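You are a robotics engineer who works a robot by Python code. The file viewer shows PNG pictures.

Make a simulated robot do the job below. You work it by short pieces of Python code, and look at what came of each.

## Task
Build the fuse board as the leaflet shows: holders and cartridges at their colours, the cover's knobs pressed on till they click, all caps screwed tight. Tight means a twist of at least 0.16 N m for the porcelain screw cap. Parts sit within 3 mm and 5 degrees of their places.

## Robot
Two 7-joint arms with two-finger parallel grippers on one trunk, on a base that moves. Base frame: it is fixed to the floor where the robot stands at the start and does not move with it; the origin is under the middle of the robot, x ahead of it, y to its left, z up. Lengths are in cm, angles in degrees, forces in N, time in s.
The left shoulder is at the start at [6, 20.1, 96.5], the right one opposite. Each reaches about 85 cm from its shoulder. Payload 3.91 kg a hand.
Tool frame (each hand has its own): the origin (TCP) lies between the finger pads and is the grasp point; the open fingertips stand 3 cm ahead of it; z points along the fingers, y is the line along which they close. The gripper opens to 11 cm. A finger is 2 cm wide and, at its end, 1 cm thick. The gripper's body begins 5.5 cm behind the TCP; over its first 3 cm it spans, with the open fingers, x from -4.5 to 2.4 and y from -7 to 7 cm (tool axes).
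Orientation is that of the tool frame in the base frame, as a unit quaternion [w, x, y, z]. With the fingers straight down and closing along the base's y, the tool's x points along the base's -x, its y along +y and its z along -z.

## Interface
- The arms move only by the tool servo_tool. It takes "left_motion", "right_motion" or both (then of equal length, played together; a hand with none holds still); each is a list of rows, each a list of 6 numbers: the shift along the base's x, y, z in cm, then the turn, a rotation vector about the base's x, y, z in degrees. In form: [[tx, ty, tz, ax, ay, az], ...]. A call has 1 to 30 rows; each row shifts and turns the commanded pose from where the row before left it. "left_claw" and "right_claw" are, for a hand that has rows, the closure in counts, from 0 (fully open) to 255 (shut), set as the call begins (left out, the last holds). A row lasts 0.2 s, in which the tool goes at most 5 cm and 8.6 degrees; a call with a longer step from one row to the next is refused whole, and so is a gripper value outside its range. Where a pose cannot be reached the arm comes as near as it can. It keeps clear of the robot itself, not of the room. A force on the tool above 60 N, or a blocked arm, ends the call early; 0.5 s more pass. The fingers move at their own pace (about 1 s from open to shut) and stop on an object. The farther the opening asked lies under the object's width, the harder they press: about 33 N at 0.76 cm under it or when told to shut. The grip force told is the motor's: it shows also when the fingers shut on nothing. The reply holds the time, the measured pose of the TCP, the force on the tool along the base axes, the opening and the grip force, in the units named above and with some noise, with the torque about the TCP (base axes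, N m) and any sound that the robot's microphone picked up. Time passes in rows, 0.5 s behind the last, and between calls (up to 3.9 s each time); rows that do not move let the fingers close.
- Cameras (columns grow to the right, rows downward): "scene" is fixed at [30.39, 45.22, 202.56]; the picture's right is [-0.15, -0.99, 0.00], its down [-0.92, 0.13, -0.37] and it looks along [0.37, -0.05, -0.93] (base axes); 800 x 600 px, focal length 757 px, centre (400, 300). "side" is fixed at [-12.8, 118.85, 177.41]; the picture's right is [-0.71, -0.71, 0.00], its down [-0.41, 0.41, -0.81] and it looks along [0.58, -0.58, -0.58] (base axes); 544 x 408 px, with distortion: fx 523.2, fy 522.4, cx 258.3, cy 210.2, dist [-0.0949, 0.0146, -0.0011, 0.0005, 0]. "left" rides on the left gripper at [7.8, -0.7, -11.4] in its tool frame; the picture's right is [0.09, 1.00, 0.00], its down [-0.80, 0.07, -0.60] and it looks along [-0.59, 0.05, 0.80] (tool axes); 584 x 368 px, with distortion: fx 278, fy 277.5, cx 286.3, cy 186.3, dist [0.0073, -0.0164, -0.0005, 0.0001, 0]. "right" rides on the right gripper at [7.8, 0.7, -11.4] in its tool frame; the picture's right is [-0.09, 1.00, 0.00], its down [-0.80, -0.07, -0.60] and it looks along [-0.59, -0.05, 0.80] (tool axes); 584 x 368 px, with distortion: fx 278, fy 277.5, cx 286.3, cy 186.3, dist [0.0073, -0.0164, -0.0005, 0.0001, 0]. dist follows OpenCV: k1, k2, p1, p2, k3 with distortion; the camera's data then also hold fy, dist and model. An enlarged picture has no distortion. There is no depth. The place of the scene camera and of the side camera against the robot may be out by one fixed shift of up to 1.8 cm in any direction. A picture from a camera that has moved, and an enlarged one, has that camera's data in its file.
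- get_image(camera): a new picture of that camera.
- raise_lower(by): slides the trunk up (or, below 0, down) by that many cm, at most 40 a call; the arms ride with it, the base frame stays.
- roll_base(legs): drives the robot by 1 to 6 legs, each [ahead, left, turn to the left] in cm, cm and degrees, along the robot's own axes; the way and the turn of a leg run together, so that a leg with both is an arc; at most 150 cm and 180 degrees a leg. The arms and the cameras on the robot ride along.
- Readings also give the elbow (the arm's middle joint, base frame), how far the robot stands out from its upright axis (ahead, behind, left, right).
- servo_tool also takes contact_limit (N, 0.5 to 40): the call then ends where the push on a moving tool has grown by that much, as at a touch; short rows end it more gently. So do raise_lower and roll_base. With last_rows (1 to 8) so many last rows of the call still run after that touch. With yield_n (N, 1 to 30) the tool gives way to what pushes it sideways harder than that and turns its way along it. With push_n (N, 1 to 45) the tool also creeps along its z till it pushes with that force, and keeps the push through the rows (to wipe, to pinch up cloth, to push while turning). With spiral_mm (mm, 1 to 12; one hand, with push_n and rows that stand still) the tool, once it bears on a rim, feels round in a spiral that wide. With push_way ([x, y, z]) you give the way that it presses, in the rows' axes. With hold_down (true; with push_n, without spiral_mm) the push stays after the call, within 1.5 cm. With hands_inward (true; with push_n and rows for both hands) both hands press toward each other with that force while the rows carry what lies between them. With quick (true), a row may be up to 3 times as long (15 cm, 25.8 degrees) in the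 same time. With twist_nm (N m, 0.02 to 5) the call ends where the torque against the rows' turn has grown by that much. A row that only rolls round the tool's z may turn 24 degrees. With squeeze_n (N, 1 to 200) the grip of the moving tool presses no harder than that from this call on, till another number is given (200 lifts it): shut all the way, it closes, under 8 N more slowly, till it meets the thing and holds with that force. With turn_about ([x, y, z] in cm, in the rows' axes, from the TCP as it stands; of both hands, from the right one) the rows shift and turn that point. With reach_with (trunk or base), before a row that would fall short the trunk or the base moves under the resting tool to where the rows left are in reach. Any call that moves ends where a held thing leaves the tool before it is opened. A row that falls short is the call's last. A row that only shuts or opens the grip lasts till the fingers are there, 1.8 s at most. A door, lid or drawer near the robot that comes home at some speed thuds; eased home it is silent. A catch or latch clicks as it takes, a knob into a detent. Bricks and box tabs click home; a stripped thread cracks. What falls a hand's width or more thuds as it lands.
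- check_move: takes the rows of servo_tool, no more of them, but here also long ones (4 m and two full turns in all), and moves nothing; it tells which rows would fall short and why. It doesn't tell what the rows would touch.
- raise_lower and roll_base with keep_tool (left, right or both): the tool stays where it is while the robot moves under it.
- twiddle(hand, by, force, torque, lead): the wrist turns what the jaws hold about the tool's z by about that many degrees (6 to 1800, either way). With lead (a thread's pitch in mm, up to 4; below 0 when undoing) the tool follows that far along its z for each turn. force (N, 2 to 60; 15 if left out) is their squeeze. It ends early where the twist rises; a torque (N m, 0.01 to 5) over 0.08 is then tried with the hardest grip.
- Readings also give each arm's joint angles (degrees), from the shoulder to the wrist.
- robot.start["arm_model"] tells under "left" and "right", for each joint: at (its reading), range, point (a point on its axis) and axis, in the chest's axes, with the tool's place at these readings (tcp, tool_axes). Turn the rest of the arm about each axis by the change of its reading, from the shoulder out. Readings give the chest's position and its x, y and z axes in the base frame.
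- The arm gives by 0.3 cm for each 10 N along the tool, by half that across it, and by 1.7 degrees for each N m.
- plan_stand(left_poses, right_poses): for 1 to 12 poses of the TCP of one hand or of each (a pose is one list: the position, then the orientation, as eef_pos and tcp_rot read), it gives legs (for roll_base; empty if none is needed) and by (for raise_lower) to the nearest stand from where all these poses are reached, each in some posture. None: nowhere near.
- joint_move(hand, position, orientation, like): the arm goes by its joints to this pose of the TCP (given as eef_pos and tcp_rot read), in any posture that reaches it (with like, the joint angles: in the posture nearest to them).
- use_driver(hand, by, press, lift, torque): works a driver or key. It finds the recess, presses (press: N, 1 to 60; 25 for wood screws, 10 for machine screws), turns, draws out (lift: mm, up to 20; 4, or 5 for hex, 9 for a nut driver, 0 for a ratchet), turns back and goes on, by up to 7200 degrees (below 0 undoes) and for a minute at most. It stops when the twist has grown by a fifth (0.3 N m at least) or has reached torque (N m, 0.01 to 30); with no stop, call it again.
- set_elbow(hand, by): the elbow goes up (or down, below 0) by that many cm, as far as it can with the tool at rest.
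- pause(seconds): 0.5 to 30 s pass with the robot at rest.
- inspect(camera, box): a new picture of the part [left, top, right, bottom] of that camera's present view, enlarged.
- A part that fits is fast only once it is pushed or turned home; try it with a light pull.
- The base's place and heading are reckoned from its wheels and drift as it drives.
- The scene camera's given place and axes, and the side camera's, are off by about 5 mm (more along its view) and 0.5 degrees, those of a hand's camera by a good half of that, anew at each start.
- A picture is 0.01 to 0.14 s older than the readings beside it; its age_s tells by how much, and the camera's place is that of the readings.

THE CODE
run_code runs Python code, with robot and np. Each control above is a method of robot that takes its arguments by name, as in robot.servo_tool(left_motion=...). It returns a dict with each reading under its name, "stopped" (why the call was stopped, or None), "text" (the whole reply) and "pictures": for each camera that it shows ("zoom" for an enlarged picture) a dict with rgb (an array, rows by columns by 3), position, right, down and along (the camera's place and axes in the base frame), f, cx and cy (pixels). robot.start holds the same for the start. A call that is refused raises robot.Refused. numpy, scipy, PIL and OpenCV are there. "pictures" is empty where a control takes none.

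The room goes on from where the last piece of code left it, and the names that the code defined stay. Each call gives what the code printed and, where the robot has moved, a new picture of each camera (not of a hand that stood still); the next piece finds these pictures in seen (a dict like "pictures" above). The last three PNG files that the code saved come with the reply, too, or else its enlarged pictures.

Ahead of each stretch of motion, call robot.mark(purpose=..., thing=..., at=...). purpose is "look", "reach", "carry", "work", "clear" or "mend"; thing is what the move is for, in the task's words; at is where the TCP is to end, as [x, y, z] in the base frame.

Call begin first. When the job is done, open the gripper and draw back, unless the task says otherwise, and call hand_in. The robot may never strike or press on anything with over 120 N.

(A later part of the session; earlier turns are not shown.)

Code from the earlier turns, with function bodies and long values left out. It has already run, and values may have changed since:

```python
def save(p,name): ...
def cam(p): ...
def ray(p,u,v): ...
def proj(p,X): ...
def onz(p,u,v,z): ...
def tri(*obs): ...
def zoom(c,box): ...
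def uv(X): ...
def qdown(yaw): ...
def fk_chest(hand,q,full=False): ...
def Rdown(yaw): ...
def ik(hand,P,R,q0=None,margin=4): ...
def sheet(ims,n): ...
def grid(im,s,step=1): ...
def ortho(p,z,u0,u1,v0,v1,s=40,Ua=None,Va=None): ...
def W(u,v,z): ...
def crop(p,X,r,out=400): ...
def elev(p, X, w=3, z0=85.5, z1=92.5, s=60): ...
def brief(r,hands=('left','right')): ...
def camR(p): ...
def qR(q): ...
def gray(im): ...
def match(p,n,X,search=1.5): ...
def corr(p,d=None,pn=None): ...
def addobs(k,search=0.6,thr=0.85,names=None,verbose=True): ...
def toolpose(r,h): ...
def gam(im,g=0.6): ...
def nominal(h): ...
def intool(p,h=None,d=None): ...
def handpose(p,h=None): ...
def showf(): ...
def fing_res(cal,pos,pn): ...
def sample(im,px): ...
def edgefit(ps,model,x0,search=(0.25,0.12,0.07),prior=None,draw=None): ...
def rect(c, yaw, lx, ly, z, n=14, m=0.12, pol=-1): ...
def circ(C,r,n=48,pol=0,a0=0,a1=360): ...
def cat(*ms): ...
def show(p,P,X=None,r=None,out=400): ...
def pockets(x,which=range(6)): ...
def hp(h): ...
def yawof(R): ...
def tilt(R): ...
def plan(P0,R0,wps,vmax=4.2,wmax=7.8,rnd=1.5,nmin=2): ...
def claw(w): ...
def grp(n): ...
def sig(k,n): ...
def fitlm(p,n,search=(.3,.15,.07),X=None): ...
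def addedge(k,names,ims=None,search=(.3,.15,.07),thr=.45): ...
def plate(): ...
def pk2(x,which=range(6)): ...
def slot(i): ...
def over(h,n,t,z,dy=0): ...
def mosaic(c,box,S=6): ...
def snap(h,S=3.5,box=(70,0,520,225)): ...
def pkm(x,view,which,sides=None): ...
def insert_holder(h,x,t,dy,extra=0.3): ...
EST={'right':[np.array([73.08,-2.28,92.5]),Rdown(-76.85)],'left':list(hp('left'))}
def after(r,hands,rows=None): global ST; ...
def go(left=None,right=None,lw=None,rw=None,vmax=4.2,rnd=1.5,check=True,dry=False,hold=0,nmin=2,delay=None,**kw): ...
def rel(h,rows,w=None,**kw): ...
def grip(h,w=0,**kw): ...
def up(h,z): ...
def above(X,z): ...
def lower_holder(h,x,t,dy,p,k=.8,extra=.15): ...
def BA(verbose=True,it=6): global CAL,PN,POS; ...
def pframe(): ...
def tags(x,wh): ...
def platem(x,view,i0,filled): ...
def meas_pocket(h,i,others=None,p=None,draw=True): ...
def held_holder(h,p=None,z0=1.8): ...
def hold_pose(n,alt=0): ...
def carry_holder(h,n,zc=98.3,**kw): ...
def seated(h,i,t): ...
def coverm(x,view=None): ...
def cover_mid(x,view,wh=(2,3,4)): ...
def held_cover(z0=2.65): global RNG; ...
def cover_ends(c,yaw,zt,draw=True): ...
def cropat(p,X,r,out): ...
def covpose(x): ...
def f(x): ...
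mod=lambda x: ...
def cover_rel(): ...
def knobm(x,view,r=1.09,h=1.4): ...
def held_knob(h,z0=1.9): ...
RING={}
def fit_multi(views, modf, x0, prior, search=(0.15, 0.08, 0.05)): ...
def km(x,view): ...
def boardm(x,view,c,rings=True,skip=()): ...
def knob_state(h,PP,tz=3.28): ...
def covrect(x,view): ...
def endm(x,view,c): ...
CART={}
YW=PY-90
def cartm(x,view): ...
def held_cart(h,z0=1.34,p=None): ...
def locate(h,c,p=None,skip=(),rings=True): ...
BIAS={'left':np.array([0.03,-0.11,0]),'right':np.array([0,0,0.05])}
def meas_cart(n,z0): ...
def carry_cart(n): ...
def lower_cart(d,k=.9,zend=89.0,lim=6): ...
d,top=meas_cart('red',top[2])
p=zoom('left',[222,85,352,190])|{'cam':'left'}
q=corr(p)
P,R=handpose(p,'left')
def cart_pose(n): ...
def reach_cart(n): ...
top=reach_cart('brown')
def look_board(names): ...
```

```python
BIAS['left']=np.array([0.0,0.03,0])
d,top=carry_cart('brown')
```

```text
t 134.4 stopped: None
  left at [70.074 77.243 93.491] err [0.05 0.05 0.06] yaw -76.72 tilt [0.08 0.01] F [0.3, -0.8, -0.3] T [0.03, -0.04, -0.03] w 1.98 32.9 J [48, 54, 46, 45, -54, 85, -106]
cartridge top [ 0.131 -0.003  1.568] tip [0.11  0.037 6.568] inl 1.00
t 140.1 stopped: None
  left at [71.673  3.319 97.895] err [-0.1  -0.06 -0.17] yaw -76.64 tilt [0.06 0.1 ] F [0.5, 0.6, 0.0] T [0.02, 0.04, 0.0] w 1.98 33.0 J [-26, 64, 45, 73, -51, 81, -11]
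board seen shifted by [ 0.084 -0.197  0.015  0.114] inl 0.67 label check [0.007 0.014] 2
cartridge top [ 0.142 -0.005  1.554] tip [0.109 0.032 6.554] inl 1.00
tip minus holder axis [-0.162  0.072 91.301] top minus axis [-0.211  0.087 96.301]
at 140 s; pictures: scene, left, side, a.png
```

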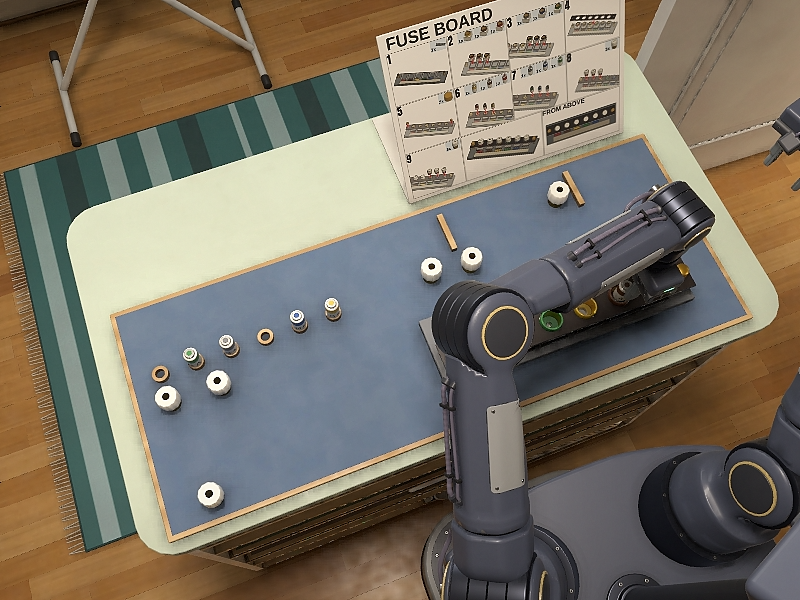

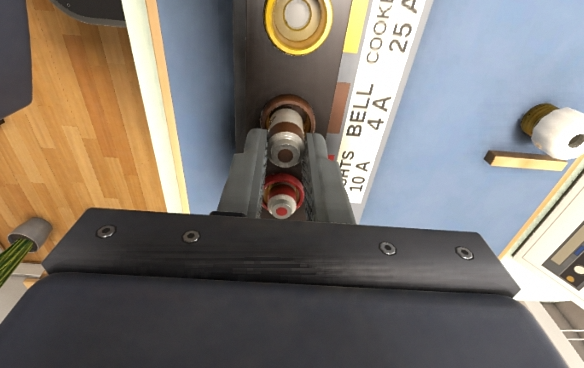

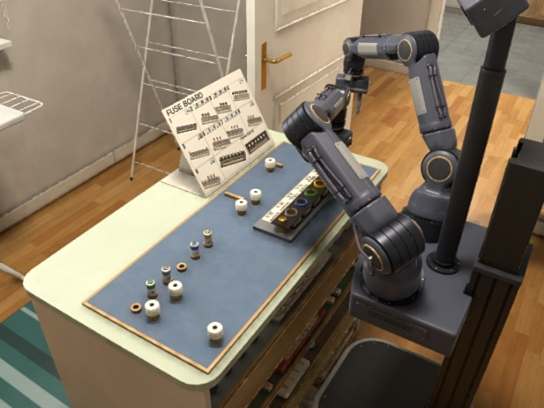

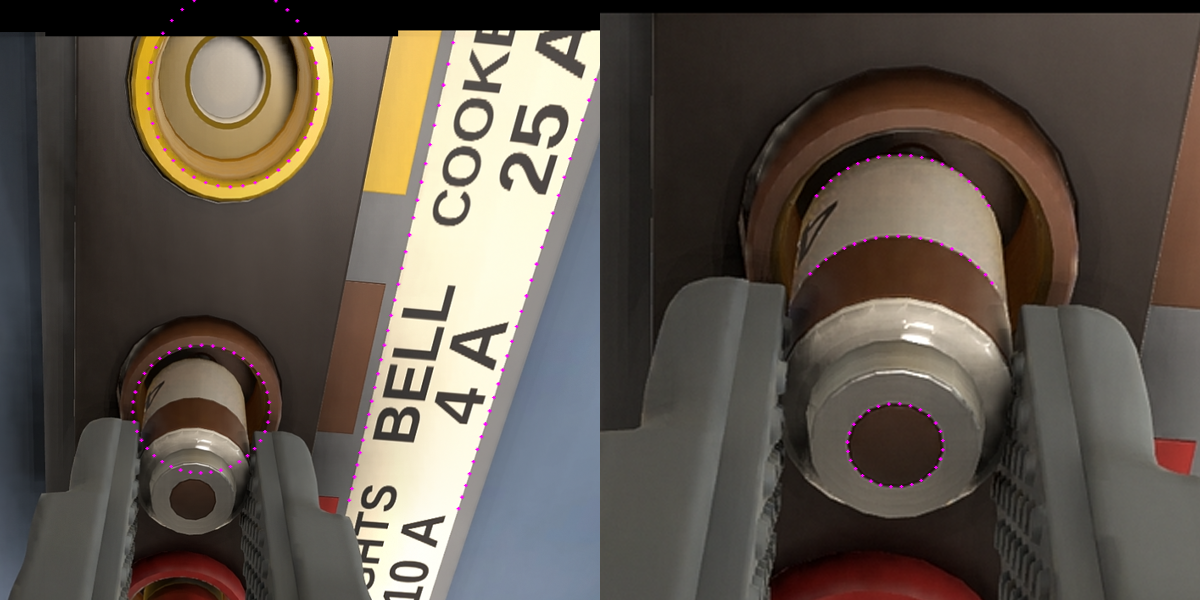

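```python
def seat_cart(n,d,top,k=.8):
    lower_cart(d,k,zend=88.8,lim=6)
    x,p,im=locate('left',RING[n]); q=corr(p); P,R=handpose(p,'left'); c,i=fit_multi([q],lambda x,v:circ(x[:3],.415,n=32,pol=0),[*(P+R@top)],[1,1,.01],(.2,.1,.07))
    print('top in hand',R.T@(c-P),'top minus axis',c-np.r_[RING[n],0]-x[:3]); save(im,'a.png')
seat_cart('brown',d,top)
```

```text
t 141.8 stopped: None
  left at [71.67   3.256 95.507] err [-0.21 -0.04 -0.05] yaw -76.69 tilt [0.06 0.23] F [1.2, 0.2, 1.3] T [-0.04, -0.02, 0.02] w 1.98 32.9 J [-26, 65, 44, 74, -52, 78, -11]
board seen shifted by [ 0.004 -0.173  0.076 -0.03 ] inl 0.64 label check [0.009 0.043] 2
top in hand [ 0.141 -0.004  1.554] top minus axis [-0.104 -0.022 93.884]
at 142 s; pictures: scene, left, side, a.png
```

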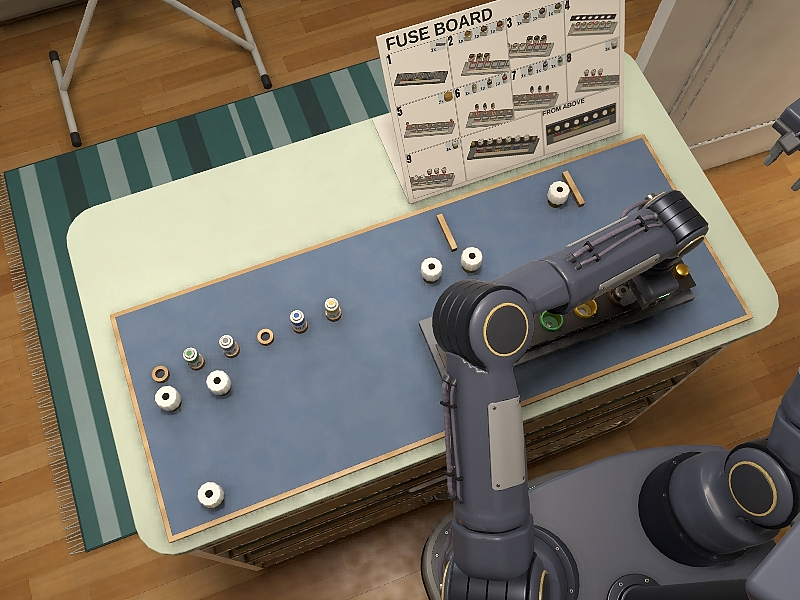

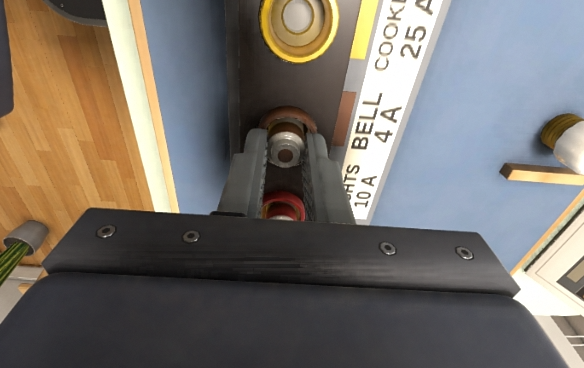

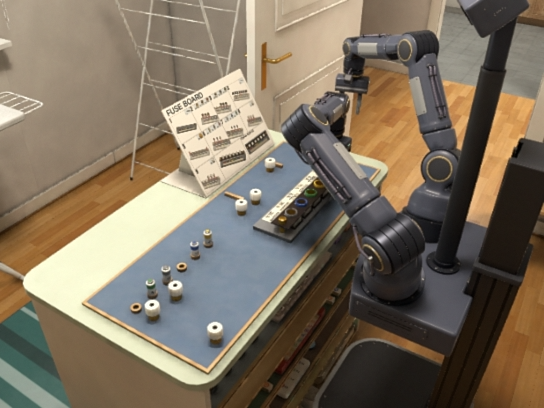

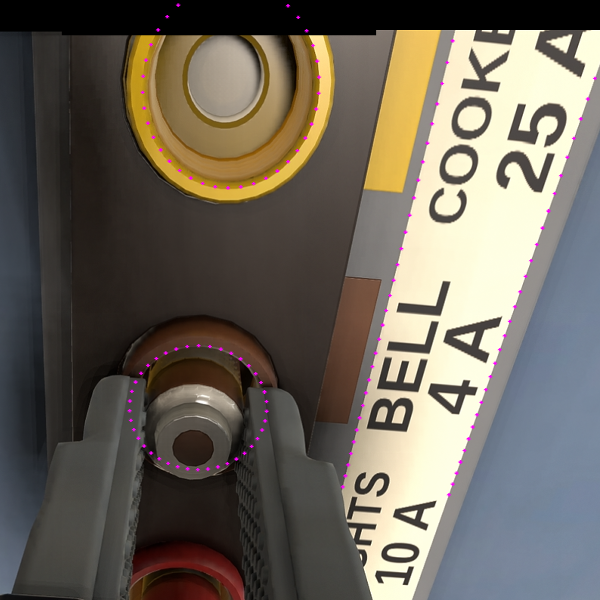

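```python
def next_cart(prev,n):
    robot.mark(purpose='clear',thing=prev+' cartridge',at=above(EST['left'][0],99)); grip('left',3.2); return reach_cart(n)
top=next_cart('brown','yellow'); look_board(['red','brown'])
```

```text
t 142.5 stopped: None
  left at [71.758  3.261 95.458] err [-0.03 -0.02 -0.03] yaw -76.67 tilt [0.04 0.13] F [-0.6, -0.3, -0.3] T [-0.01, 0.0, -0.01] w 3.21 0.1 J [-26, 65, 44, 74, -52, 78, -11]
t 146.7 stopped: None
  left at [76.676 49.14  93.472] err [0.09 0.15 0.07] yaw -76.66 tilt [0.11 0.16] F [0.0, 0.5, -0.6] T [-0.01, -0.01, 0.0] w 3.21 0.1 J [30, 47, 46, 80, -54, 75, -62]
cartridge top [-0.057 -0.067  1.555] tip [-0.082 -0.071  6.555] inl 1.00
red top 93.955 off axis [0.055 0.091] inl 0.81
brown top 93.911 off axis [-0.098  0.016] inl 0.87
at 147 s; pictures: scene, left, side, a.png, b.png
```

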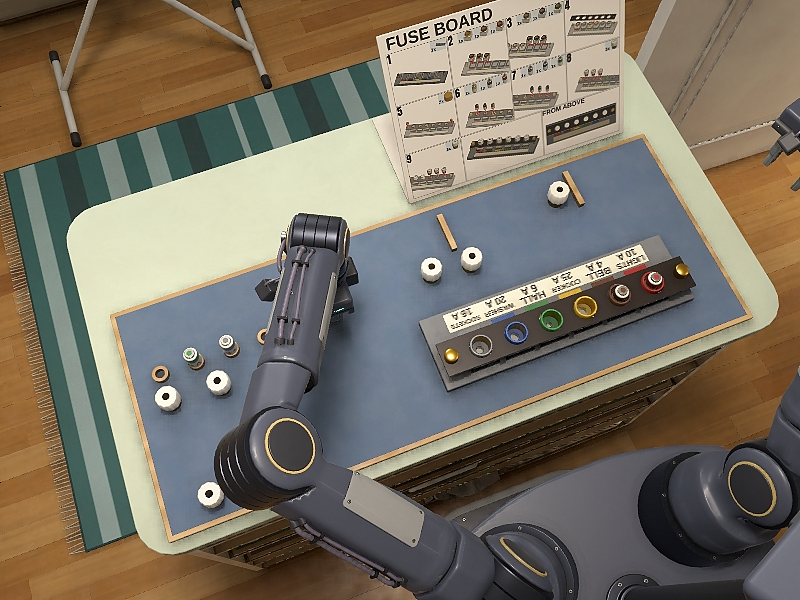

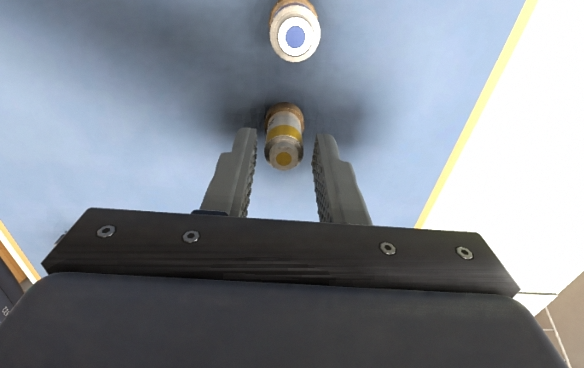

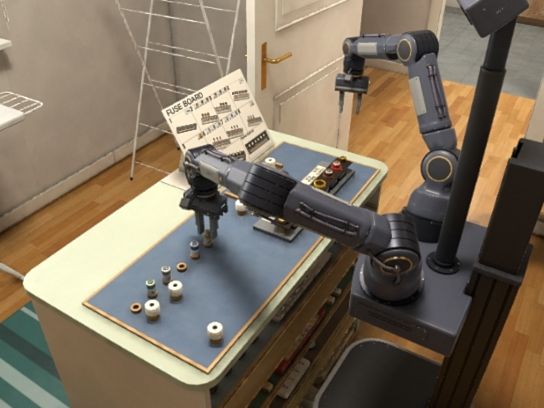

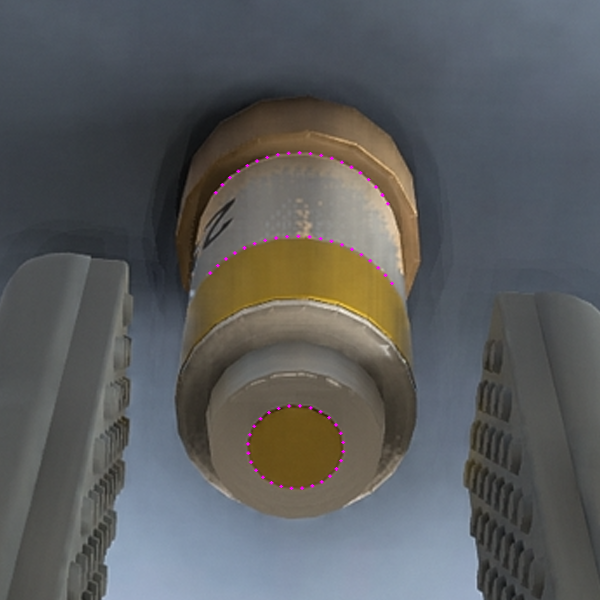

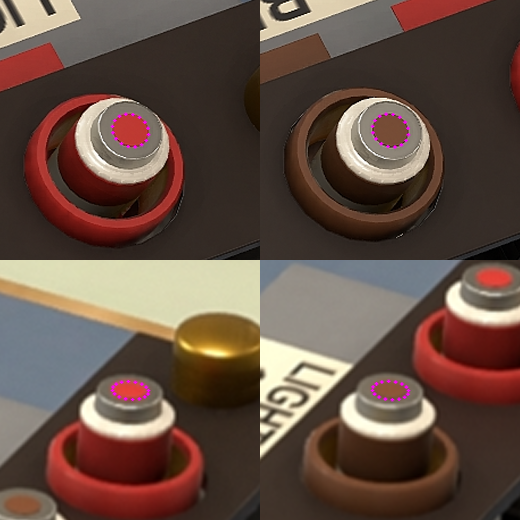

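```python
BIAS['left']=np.array([0.08,-0.05,0])
d,top=carry_cart('yellow')
```

```text
t 147.5 stopped: None
  left at [76.687 49.166 93.505] err [0.08 0.15 0.05] yaw -76.65 tilt [0.06 0.18] F [-0.5, -0.5, 0.6] T [-0.02, 0.01, -0.02] w 1.97 32.9 J [30, 47, 46, 80, -54, 75, -63]
cartridge top [-0.073  0.009  1.566] tip [-0.105 -0.007  6.566] inl 1.00
t 151.2 stopped: None
  left at [70.344  9.341 98.17 ] err [-0.13 -0.04  0.1 ] yaw -77.11 tilt [ 0.23 -0.23] F [0.0, 0.4, 0.2] T [-0.04, -0.01, -0.01] w 1.97 33.3 J [-18, 56, 46, 85, -50, 78, -13]
board seen shifted by [ 0.118 -0.282  0.044  0.031] inl 0.71 label check [0.004 0.01 ] 4
cartridge top [-0.057  0.008  1.542] tip [-0.091 -0.011  6.542] inl 0.97
tip minus holder axis [-0.056  0.041 91.524] top minus axis [-0.065  0.099 96.524]
at 151 s; pictures: scene, left, side, a.png
```

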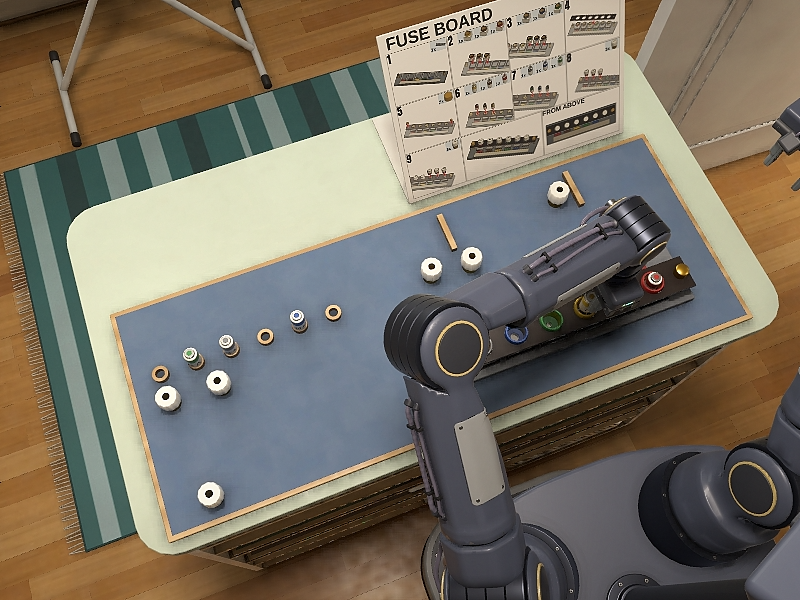

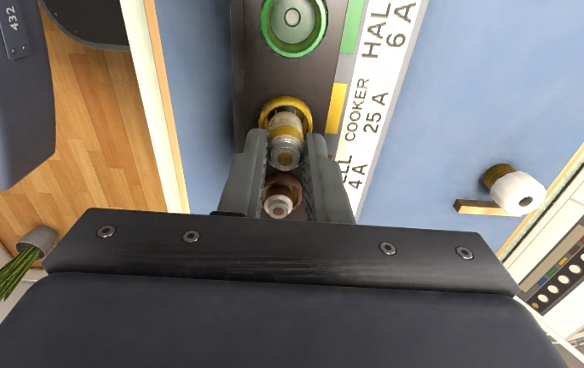

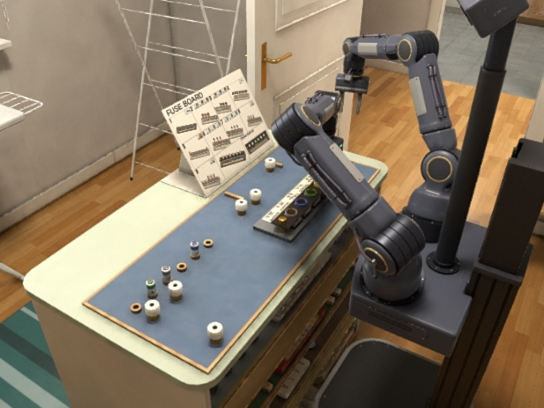

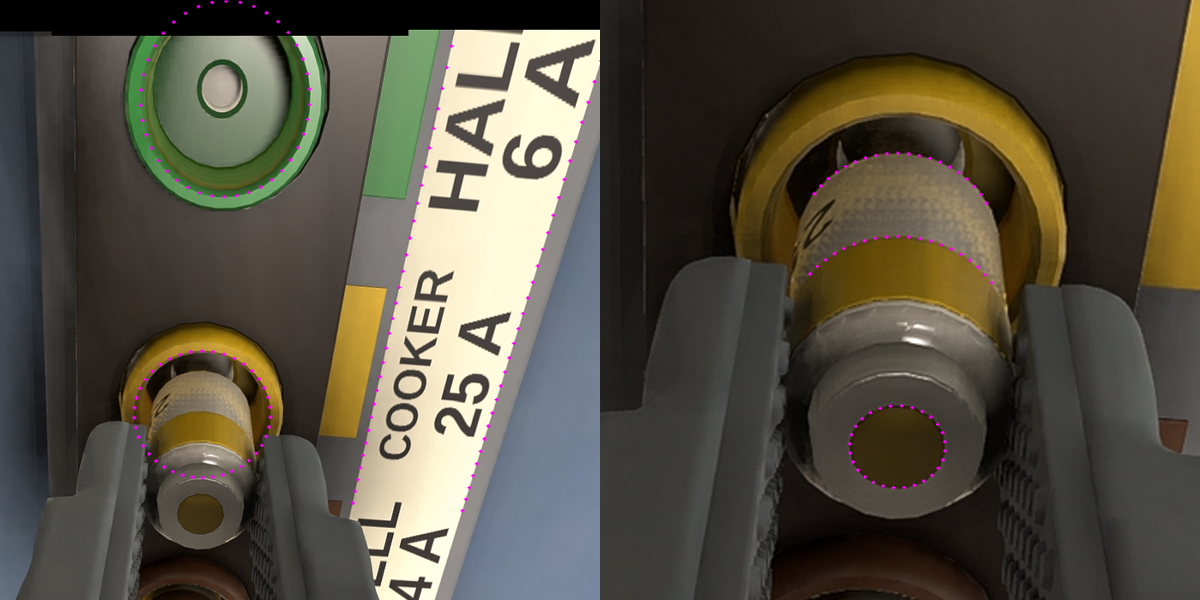

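```python
def seat_cart(n,d,top,k=.9):
    lower_cart(d,k,zend=88.8,lim=6)
    x,p,im=locate('left',RING[n]); q=corr(p); P,R=handpose(p,'left'); c,i=fit_multi([q],lambda x,v:circ(x[:3],.415,n=32,pol=0),[*(P+R@top)],[1,1,.01],(.2,.1,.07))
    e=c-np.r_[RING[n],0]-x[:3]; print('top in hand',R.T@(c-P),'top minus axis',e); save(im,'a.png'); return e[2]<94.12 and np.linalg.norm(e[:2])<.2
if seat_cart('yellow',d,top):
    top=next_cart('yellow','green'); look_board(['red','brown','yellow'])
```

```text
t 153.5 stopped: stopped in row 7 (left hand): the force on the tool changed by as much as was asked; the c
  left at [70.484  9.32  95.476] err [ 0.   -0.01  0.13] yaw -77.19 tilt [ 0.29 -0.07] F [-0.2, -0.1, -0.8] T [-0.04, 0.0, 0.0] w 1.97 33.1 J [-17, 59, 45, 86, -52, 75, -11]
board seen shifted by [ 0.074 -0.255 -0.076 -0.04 ] inl 0.66 label check [0.003 0.013] 4
top in hand [-0.057  0.007  1.54 ] top minus axis [ 0.021  0.095 93.917]
t 154.2 stopped: None
  left at [70.463  9.37  95.389] err [-0.03  0.03 -0.09] yaw -77.08 tilt [0.2 0. ] F [0.7, 0.6, -0.8] T [-0.05, 0.01, 0.01] w 3.23 0.1 J [-17, 59, 45, 86, -52, 75, -11]
t 158.9 stopped: None
  left at [71.353 71.642 93.232] err [ 0.03  0.1  -0.2 ] yaw -76.74 tilt [ 0.13 -0.3 ] F [0.2, -0.3, 0.4] T [0.01, -0.04, -0.03] w 3.23 0.0 J [46, 49, 44, 57, -51, 80, -97]
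cartridge top [-0.046 -0.064  1.343] tip [-0.038 -0.067  6.343] inl 0.99
red top 93.971 off axis [0.053 0.094] inl 0.87
brown top 93.909 off axis [-0.094  0.015] inl 0.85
yellow top 93.927 off axis [0.039 0.057] inl 0.97
at 159 s; pictures: scene, left, side, a.png, b.png
```

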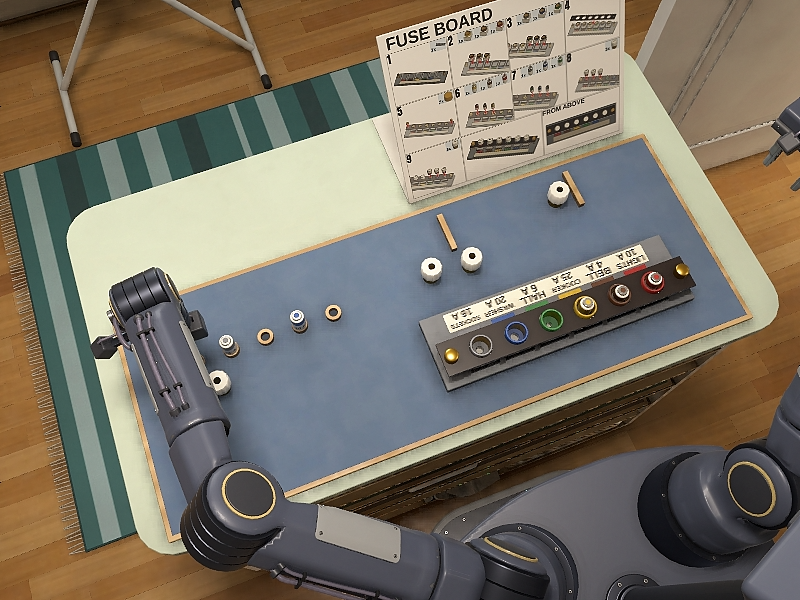

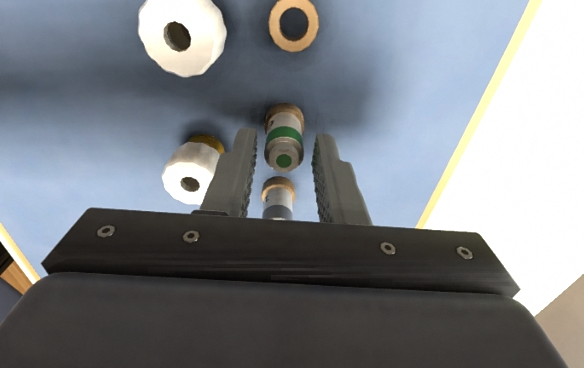

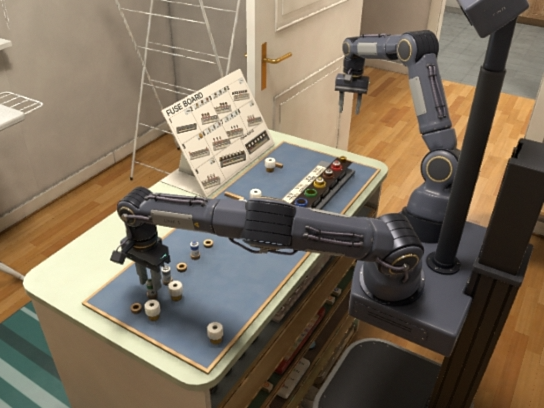

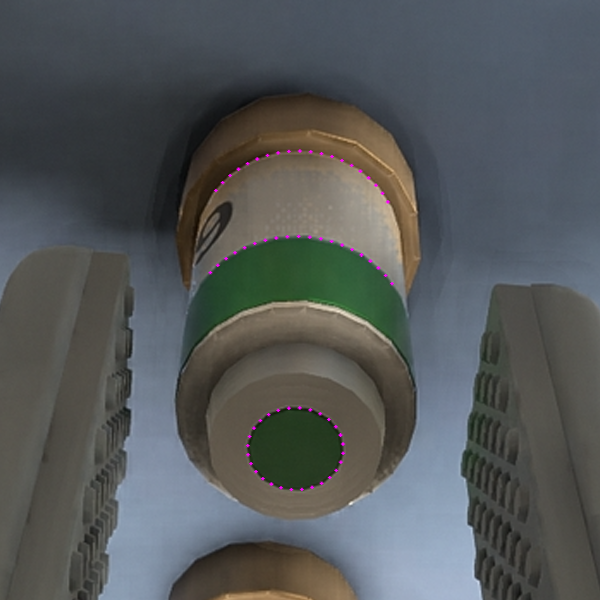

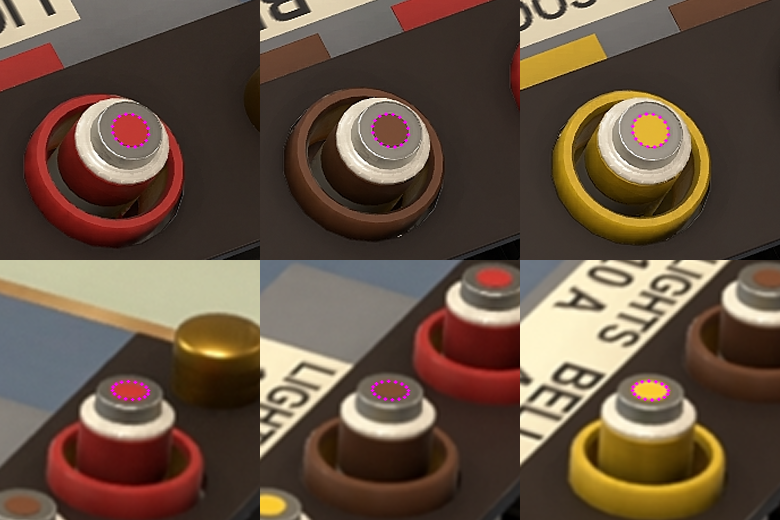

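```python
BIAS['left']=np.array([0.1,-0.1,0])
d,top=carry_cart('green')
```

```text
t 159.6 stopped: None
  left at [71.338 71.609 93.248] err [ 0.    0.04 -0.09] yaw -76.74 tilt [ 0.08 -0.33] F [0.5, -0.3, -0.6] T [-0.02, 0.03, 0.01] w 1.99 33.1 J [46, 49, 44, 57, -51, 80, -97]
cartridge top [ 0.001 -0.002  1.316] tip [0.004 0.026 6.316] inl 0.99
t 164.3 stopped: None
  left at [69.155 15.096 98.062] err [0.1  0.08 0.26] yaw -76.71 tilt [-0.03  0.03] F [-0.5, 0.2, -0.6] T [-0.03, -0.02, -0.03] w 1.99 32.9 J [-10, 50, 47, 93, -49, 75, -15]
board seen shifted by [ 0.11  -0.012  0.006  0.019] inl 0.67 label check [0.001 0.017] 2
cartridge top [ 0.    -0.003  1.316] tip [-0.001  0.023  6.316] inl 1.00
tip minus holder axis [ 0.124 -0.017 91.713] top minus axis [ 0.1   -0.024 96.713]
at 164 s; pictures: scene, left, side, a.png
```

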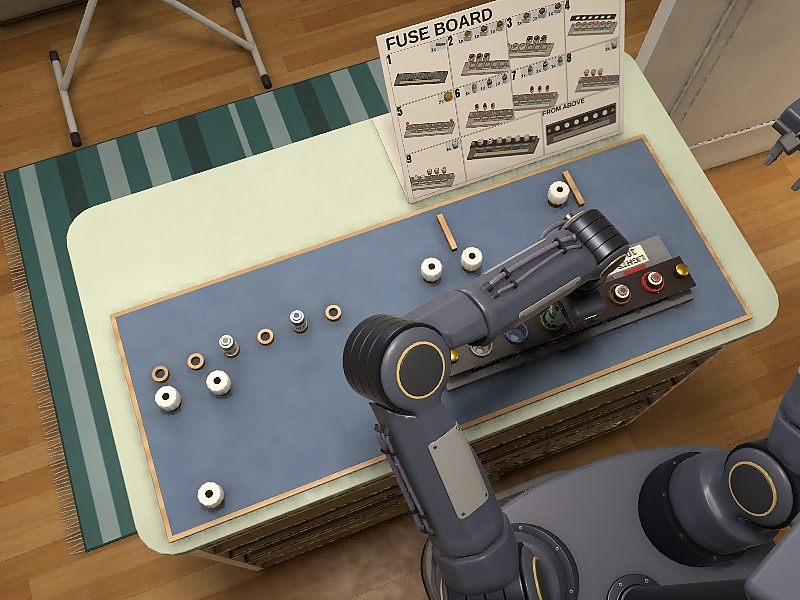

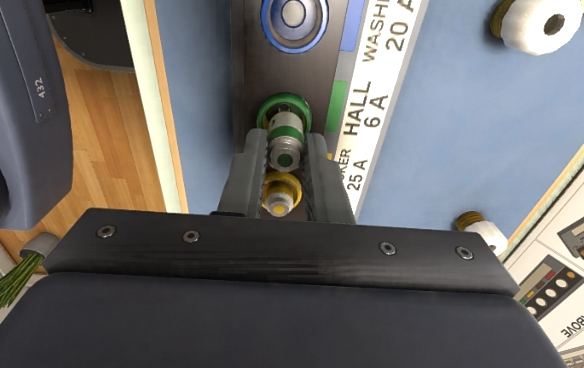

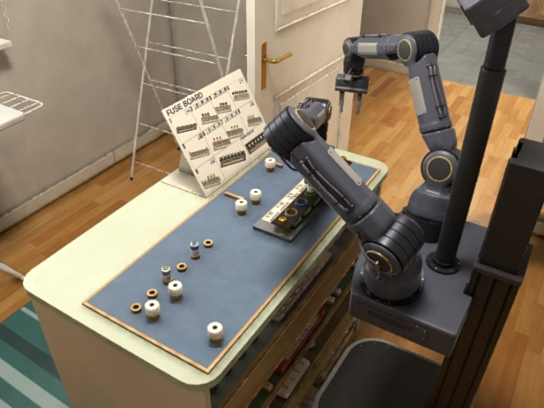

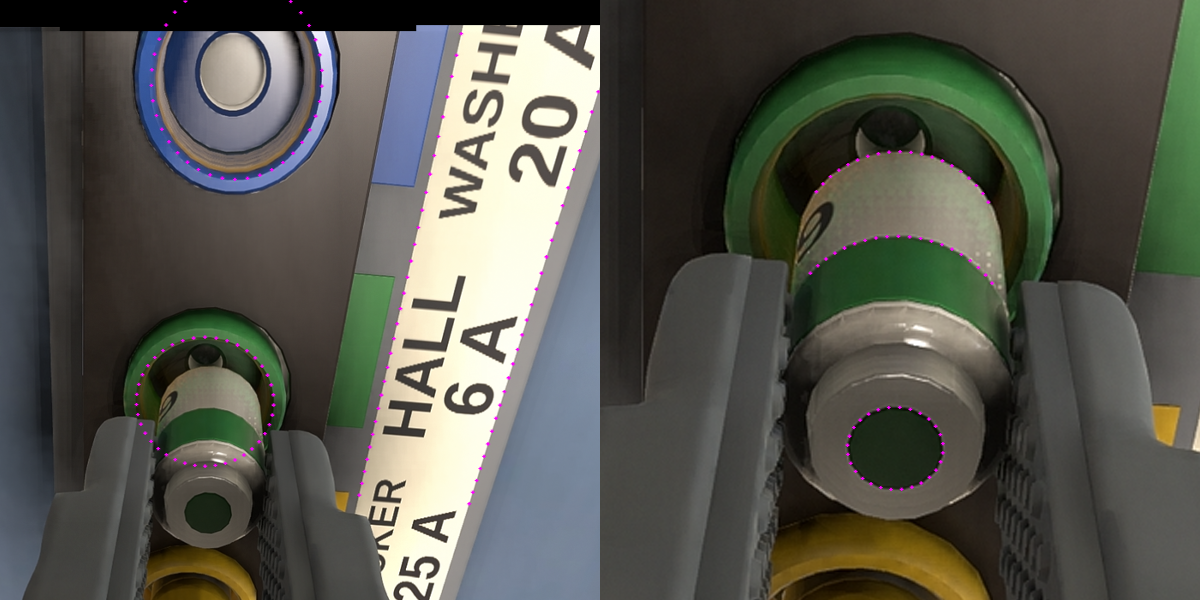

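```python
if seat_cart('green',d,top,k=.8):
    top=next_cart('green','blue'); look_board(['brown','yellow','green'])
```

```text
t 166.7 stopped: stopped in row 8 (left hand): the force on the tool changed by as much as was asked; the c
  left at [68.965 14.993 95.309] err [-0.05 -0.05  0.33] yaw -76.75 tilt [0.   0.17] F [1.5, -0.3, -0.2] T [0.05, -0.02, -0.01] w 1.99 33.3 J [-10, 52, 45, 95, -51, 72, -14]
board seen shifted by [ 0.087 -0.093 -0.019 -0.069] inl 0.65 label check [0.003 0.043] 2
top in hand [0.001 0.    1.316] top minus axis [-0.044 -0.114 93.971]
t 167.4 stopped: None
  left at [68.998 15.033 95.345] err [ 0.02 -0.02  0.02] yaw -76.75 tilt [-0.07  0.21] F [-0.8, 0.5, 0.2] T [0.0, -0.01, 0.03] w 3.18 0.1 J [-10, 52, 45, 95, -51, 72, -14]
t 171.2 stopped: None
  left at [75.353 54.65  93.448] err [0.06 0.03 0.02] yaw -76.68 tilt [-0.06  0.17] F [0.5, 0.3, 0.3] T [-0.02, 0.01, -0.02] w 3.18 0.1 J [34, 45, 44, 78, -52, 75, -71]
cartridge top [ 0.114 -0.045  1.53 ] tip [ 0.09  -0.036  6.53 ] inl 1.00
brown top 93.882 off axis [-0.086  0.005] inl 0.87
yellow top 93.93 off axis [0.034 0.051] inl 0.85
green top 93.865 off axis [-0.032 -0.041] inl 0.82
at 171 s; pictures: scene, left, side, a.png, b.png
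```

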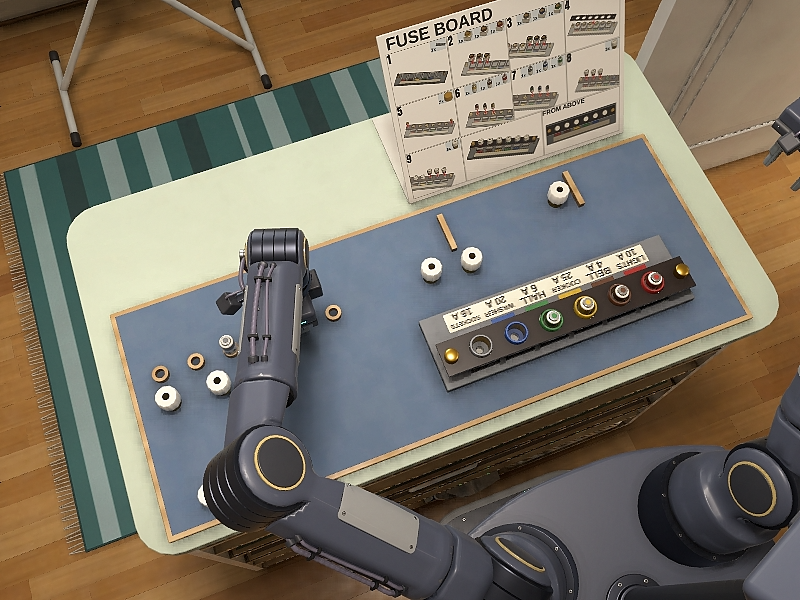

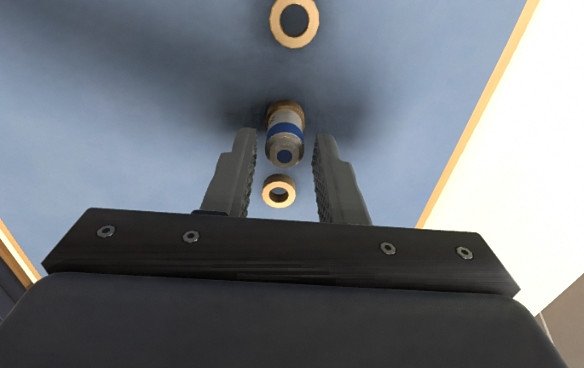

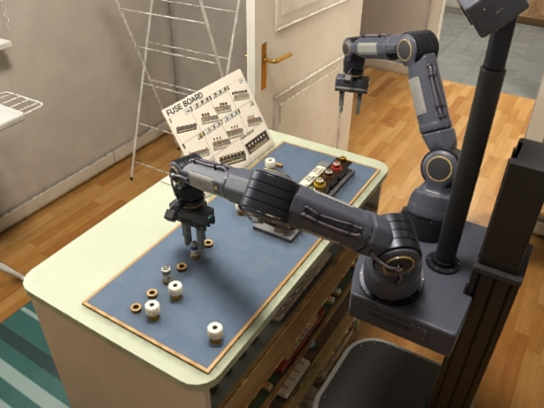

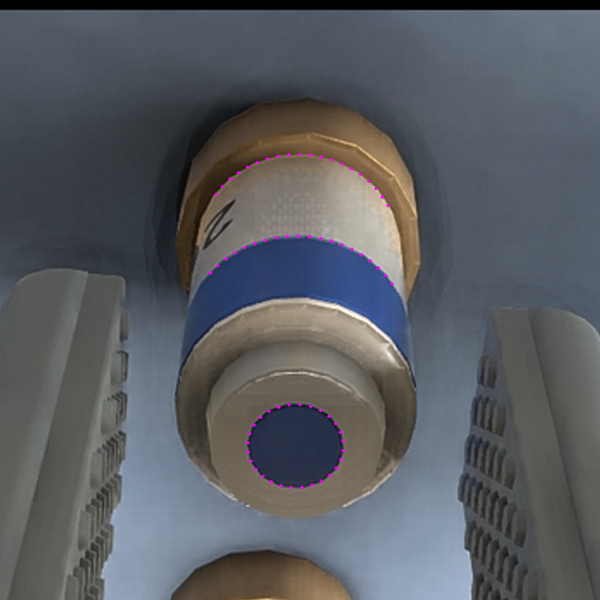

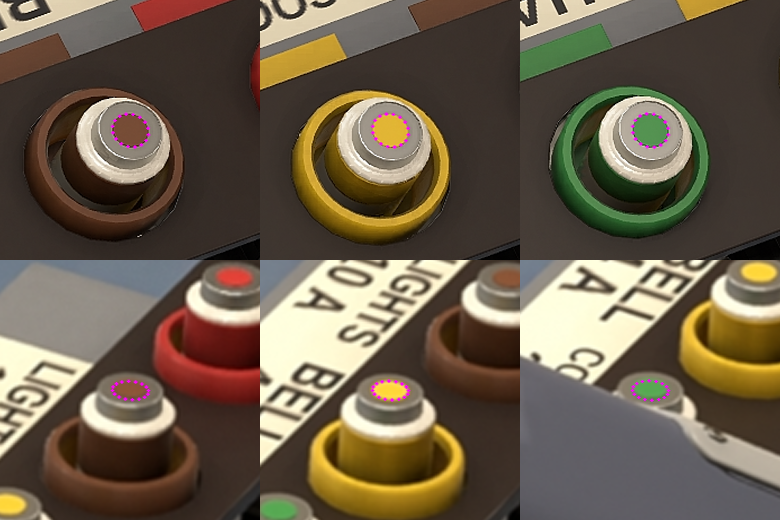

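```python
BIAS['left']=np.array([0.06,-0.08,0])
d,top=carry_cart('blue')
```

```text
t 171.9 stopped: None
  left at [75.321 54.492 93.52 ] err [ 0.01 -0.14  0.09] yaw -76.74 tilt [-0.15  0.11] F [0.2, 0.0, 0.2] T [0.0, -0.01, 0.01] w 2.02 33.4 J [34, 45, 44, 78, -52, 75, -71]
cartridge top [0.205 0.004 1.551] tip [0.177 0.015 6.55 ] inl 1.00
t 175.6 stopped: None
  left at [67.848 20.778 97.99 ] err [ 0.08  0.04 -0.05] yaw -76.71 tilt [-0.25  0.15] F [0.3, 1.3, -0.2] T [-0.03, 0.01, 0.0] w 2.02 32.9 J [-2, 43, 48, 100, -47, 73, -20]
board seen shifted by [-0.065 -0.003 -0.035  0.008] inl 0.68 label check [0.    0.031] 2
cartridge top [-0.115  0.009  1.537] tip [0.036 0.103 6.537] inl 0.42
tip minus holder axis [ 0.259 -0.177 91.448] top minus axis [ 0.223 -0.359 96.448]
at 176 s; pictures: scene, left, side, a.png
```

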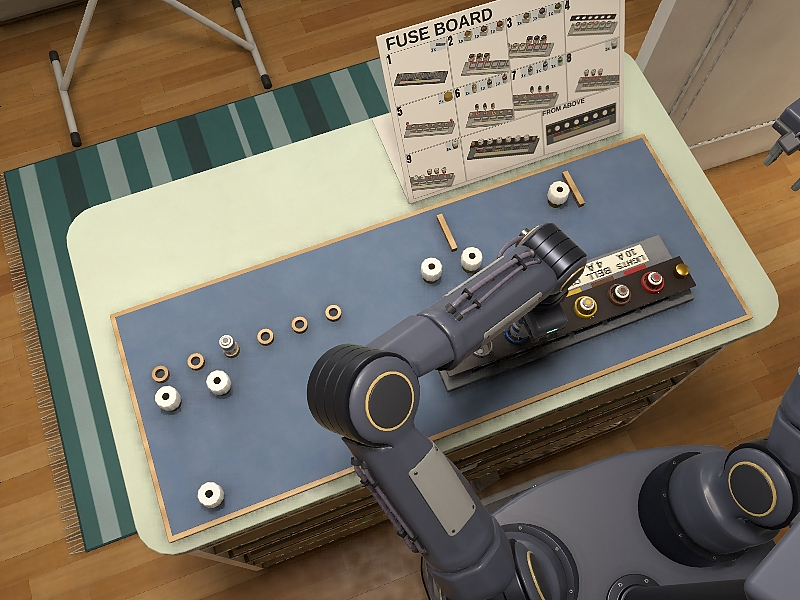

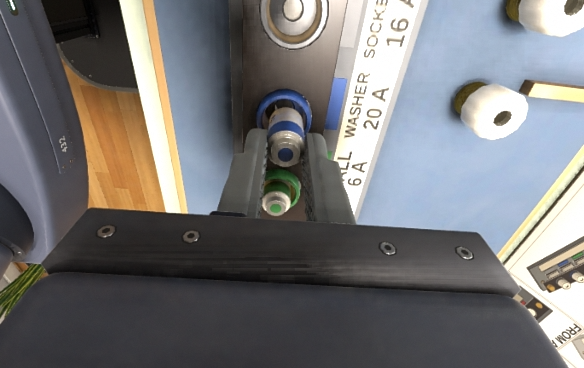

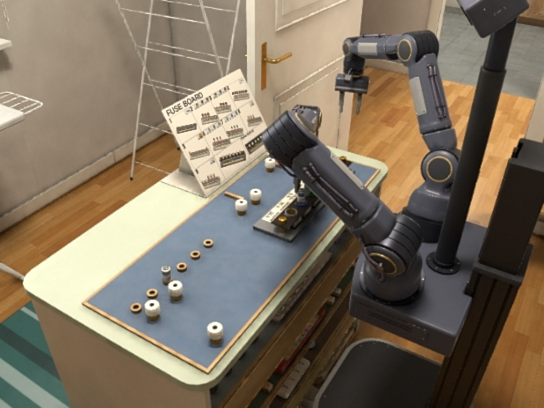

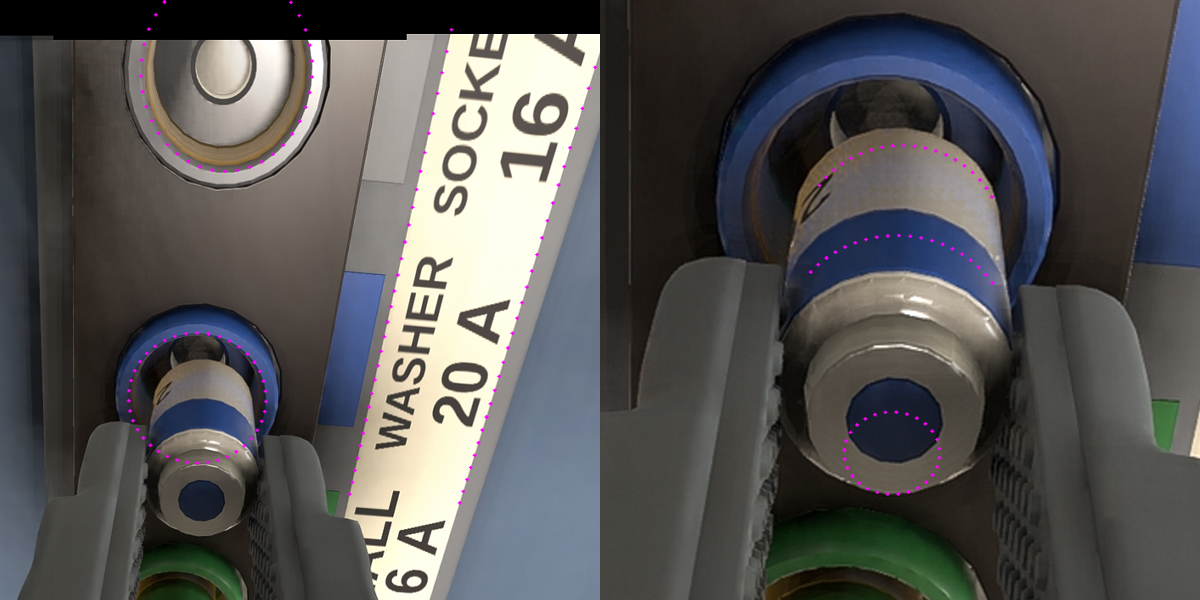

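```python
def held_cart(h,z0=1.34,p=None):
    p=p or zoom(h,[222,85,352,190])|{'cam':h}; q=corr(p); P,R=handpose(p,h); best=None
    for x0 in(-.2,0,.2):
        x,i=fit_multi([q],lambda x,v:circ(x[:3],.415,n=32,pol=0),[*(P+R@[x0,0,z0])],[1,1,.01],(.2,.12,.07))
        x,i=fit_multi([q],cartm,[*x,0,0],[1,1,.03,.3,.3],(.12,.07))
        if best is None or i>best[1]: best=(x,i)
    x,i=best; top=R.T@(x[:3]-P); tip=R.T@(x[:3]+[x[3],x[4],-5]-P)
    print('cartridge top',top,'tip',tip,'inl %.2f'%i); return top,tip,show(q,cartm(x,q)[0],r=2.8,out=600)
d,top=meas_cart('blue',1.55)
```

```text
board seen shifted by [-0.065 -0.002 -0.032  0.009] inl 0.66 label check [-0.     0.032] 2
cartridge top [0.207 0.003 1.545] tip [0.18  0.016 6.545] inl 0.97
tip minus holder axis [ 0.142 -0.057 91.438] top minus axis [ 0.144 -0.047 96.438]
at 176 s; pictures: a.png
```

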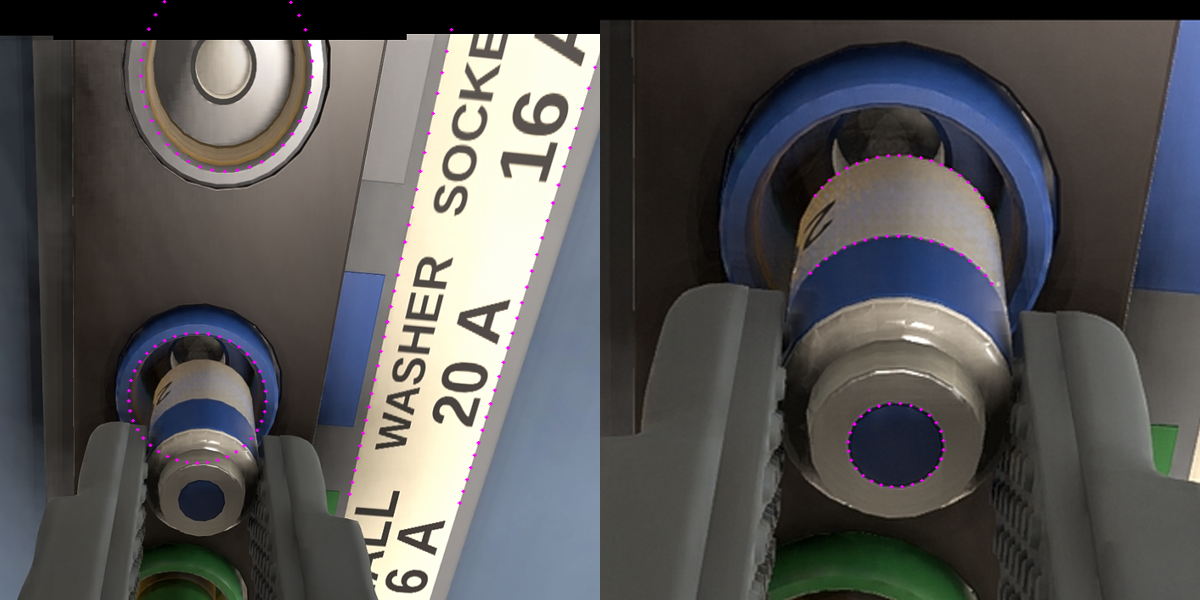

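```python
if seat_cart('blue',d,top,k=.8):
    top=next_cart('blue','grey'); look_board(['yellow','green','blue'])
```

```text
t 177.3 stopped: None
  left at [67.686 20.764 95.496] err [ 0.01 -0.02  0.06] yaw -76.61 tilt [-0.18  0.24] F [0.3, 0.4, 1.3] T [0.01, 0.01, -0.01] w 2.02 33.2 J [-2, 45, 46, 103, -50, 69, -19]
board seen shifted by [ 0.055 -0.005  0.05   0.107] inl 0.66 label check [0.001 0.042] 2
top in hand [0.208 0.001 1.544] top minus axis [-0.091 -0.    93.858]
t 178.1 stopped: None
  left at [67.651 20.682 95.394] err [-0.05 -0.1   0.  ] yaw -76.74 tilt [-0.14  0.2 ] F [1.7, 0.6, -0.7] T [0.03, -0.02, -0.04] w 3.2 0.1 J [-2, 45, 46, 102, -50, 69, -18]
t 182.0 stopped: None
  left at [72.548 65.97  93.51 ] err [-0.08  0.06  0.12] yaw -76.80 tilt [ 0.16 -0.11] F [0.1, 0.8, -1.0] T [0.01, 0.0, -0.03] w 3.2 0.0 J [43, 46, 43, 67, -51, 77, -88]
cartridge top [0.025 0.069 1.56 ] tip [0.02  0.055 6.56 ] inl 1.00
yellow top 93.932 off axis [0.036 0.057] inl 0.88
green top 93.876 off axis [-0.035 -0.039] inl 0.87
blue top 93.889 off axis [-0.109  0.02 ] inl 0.84
at 182 s; pictures: scene, left, side, a.png, b.png
```

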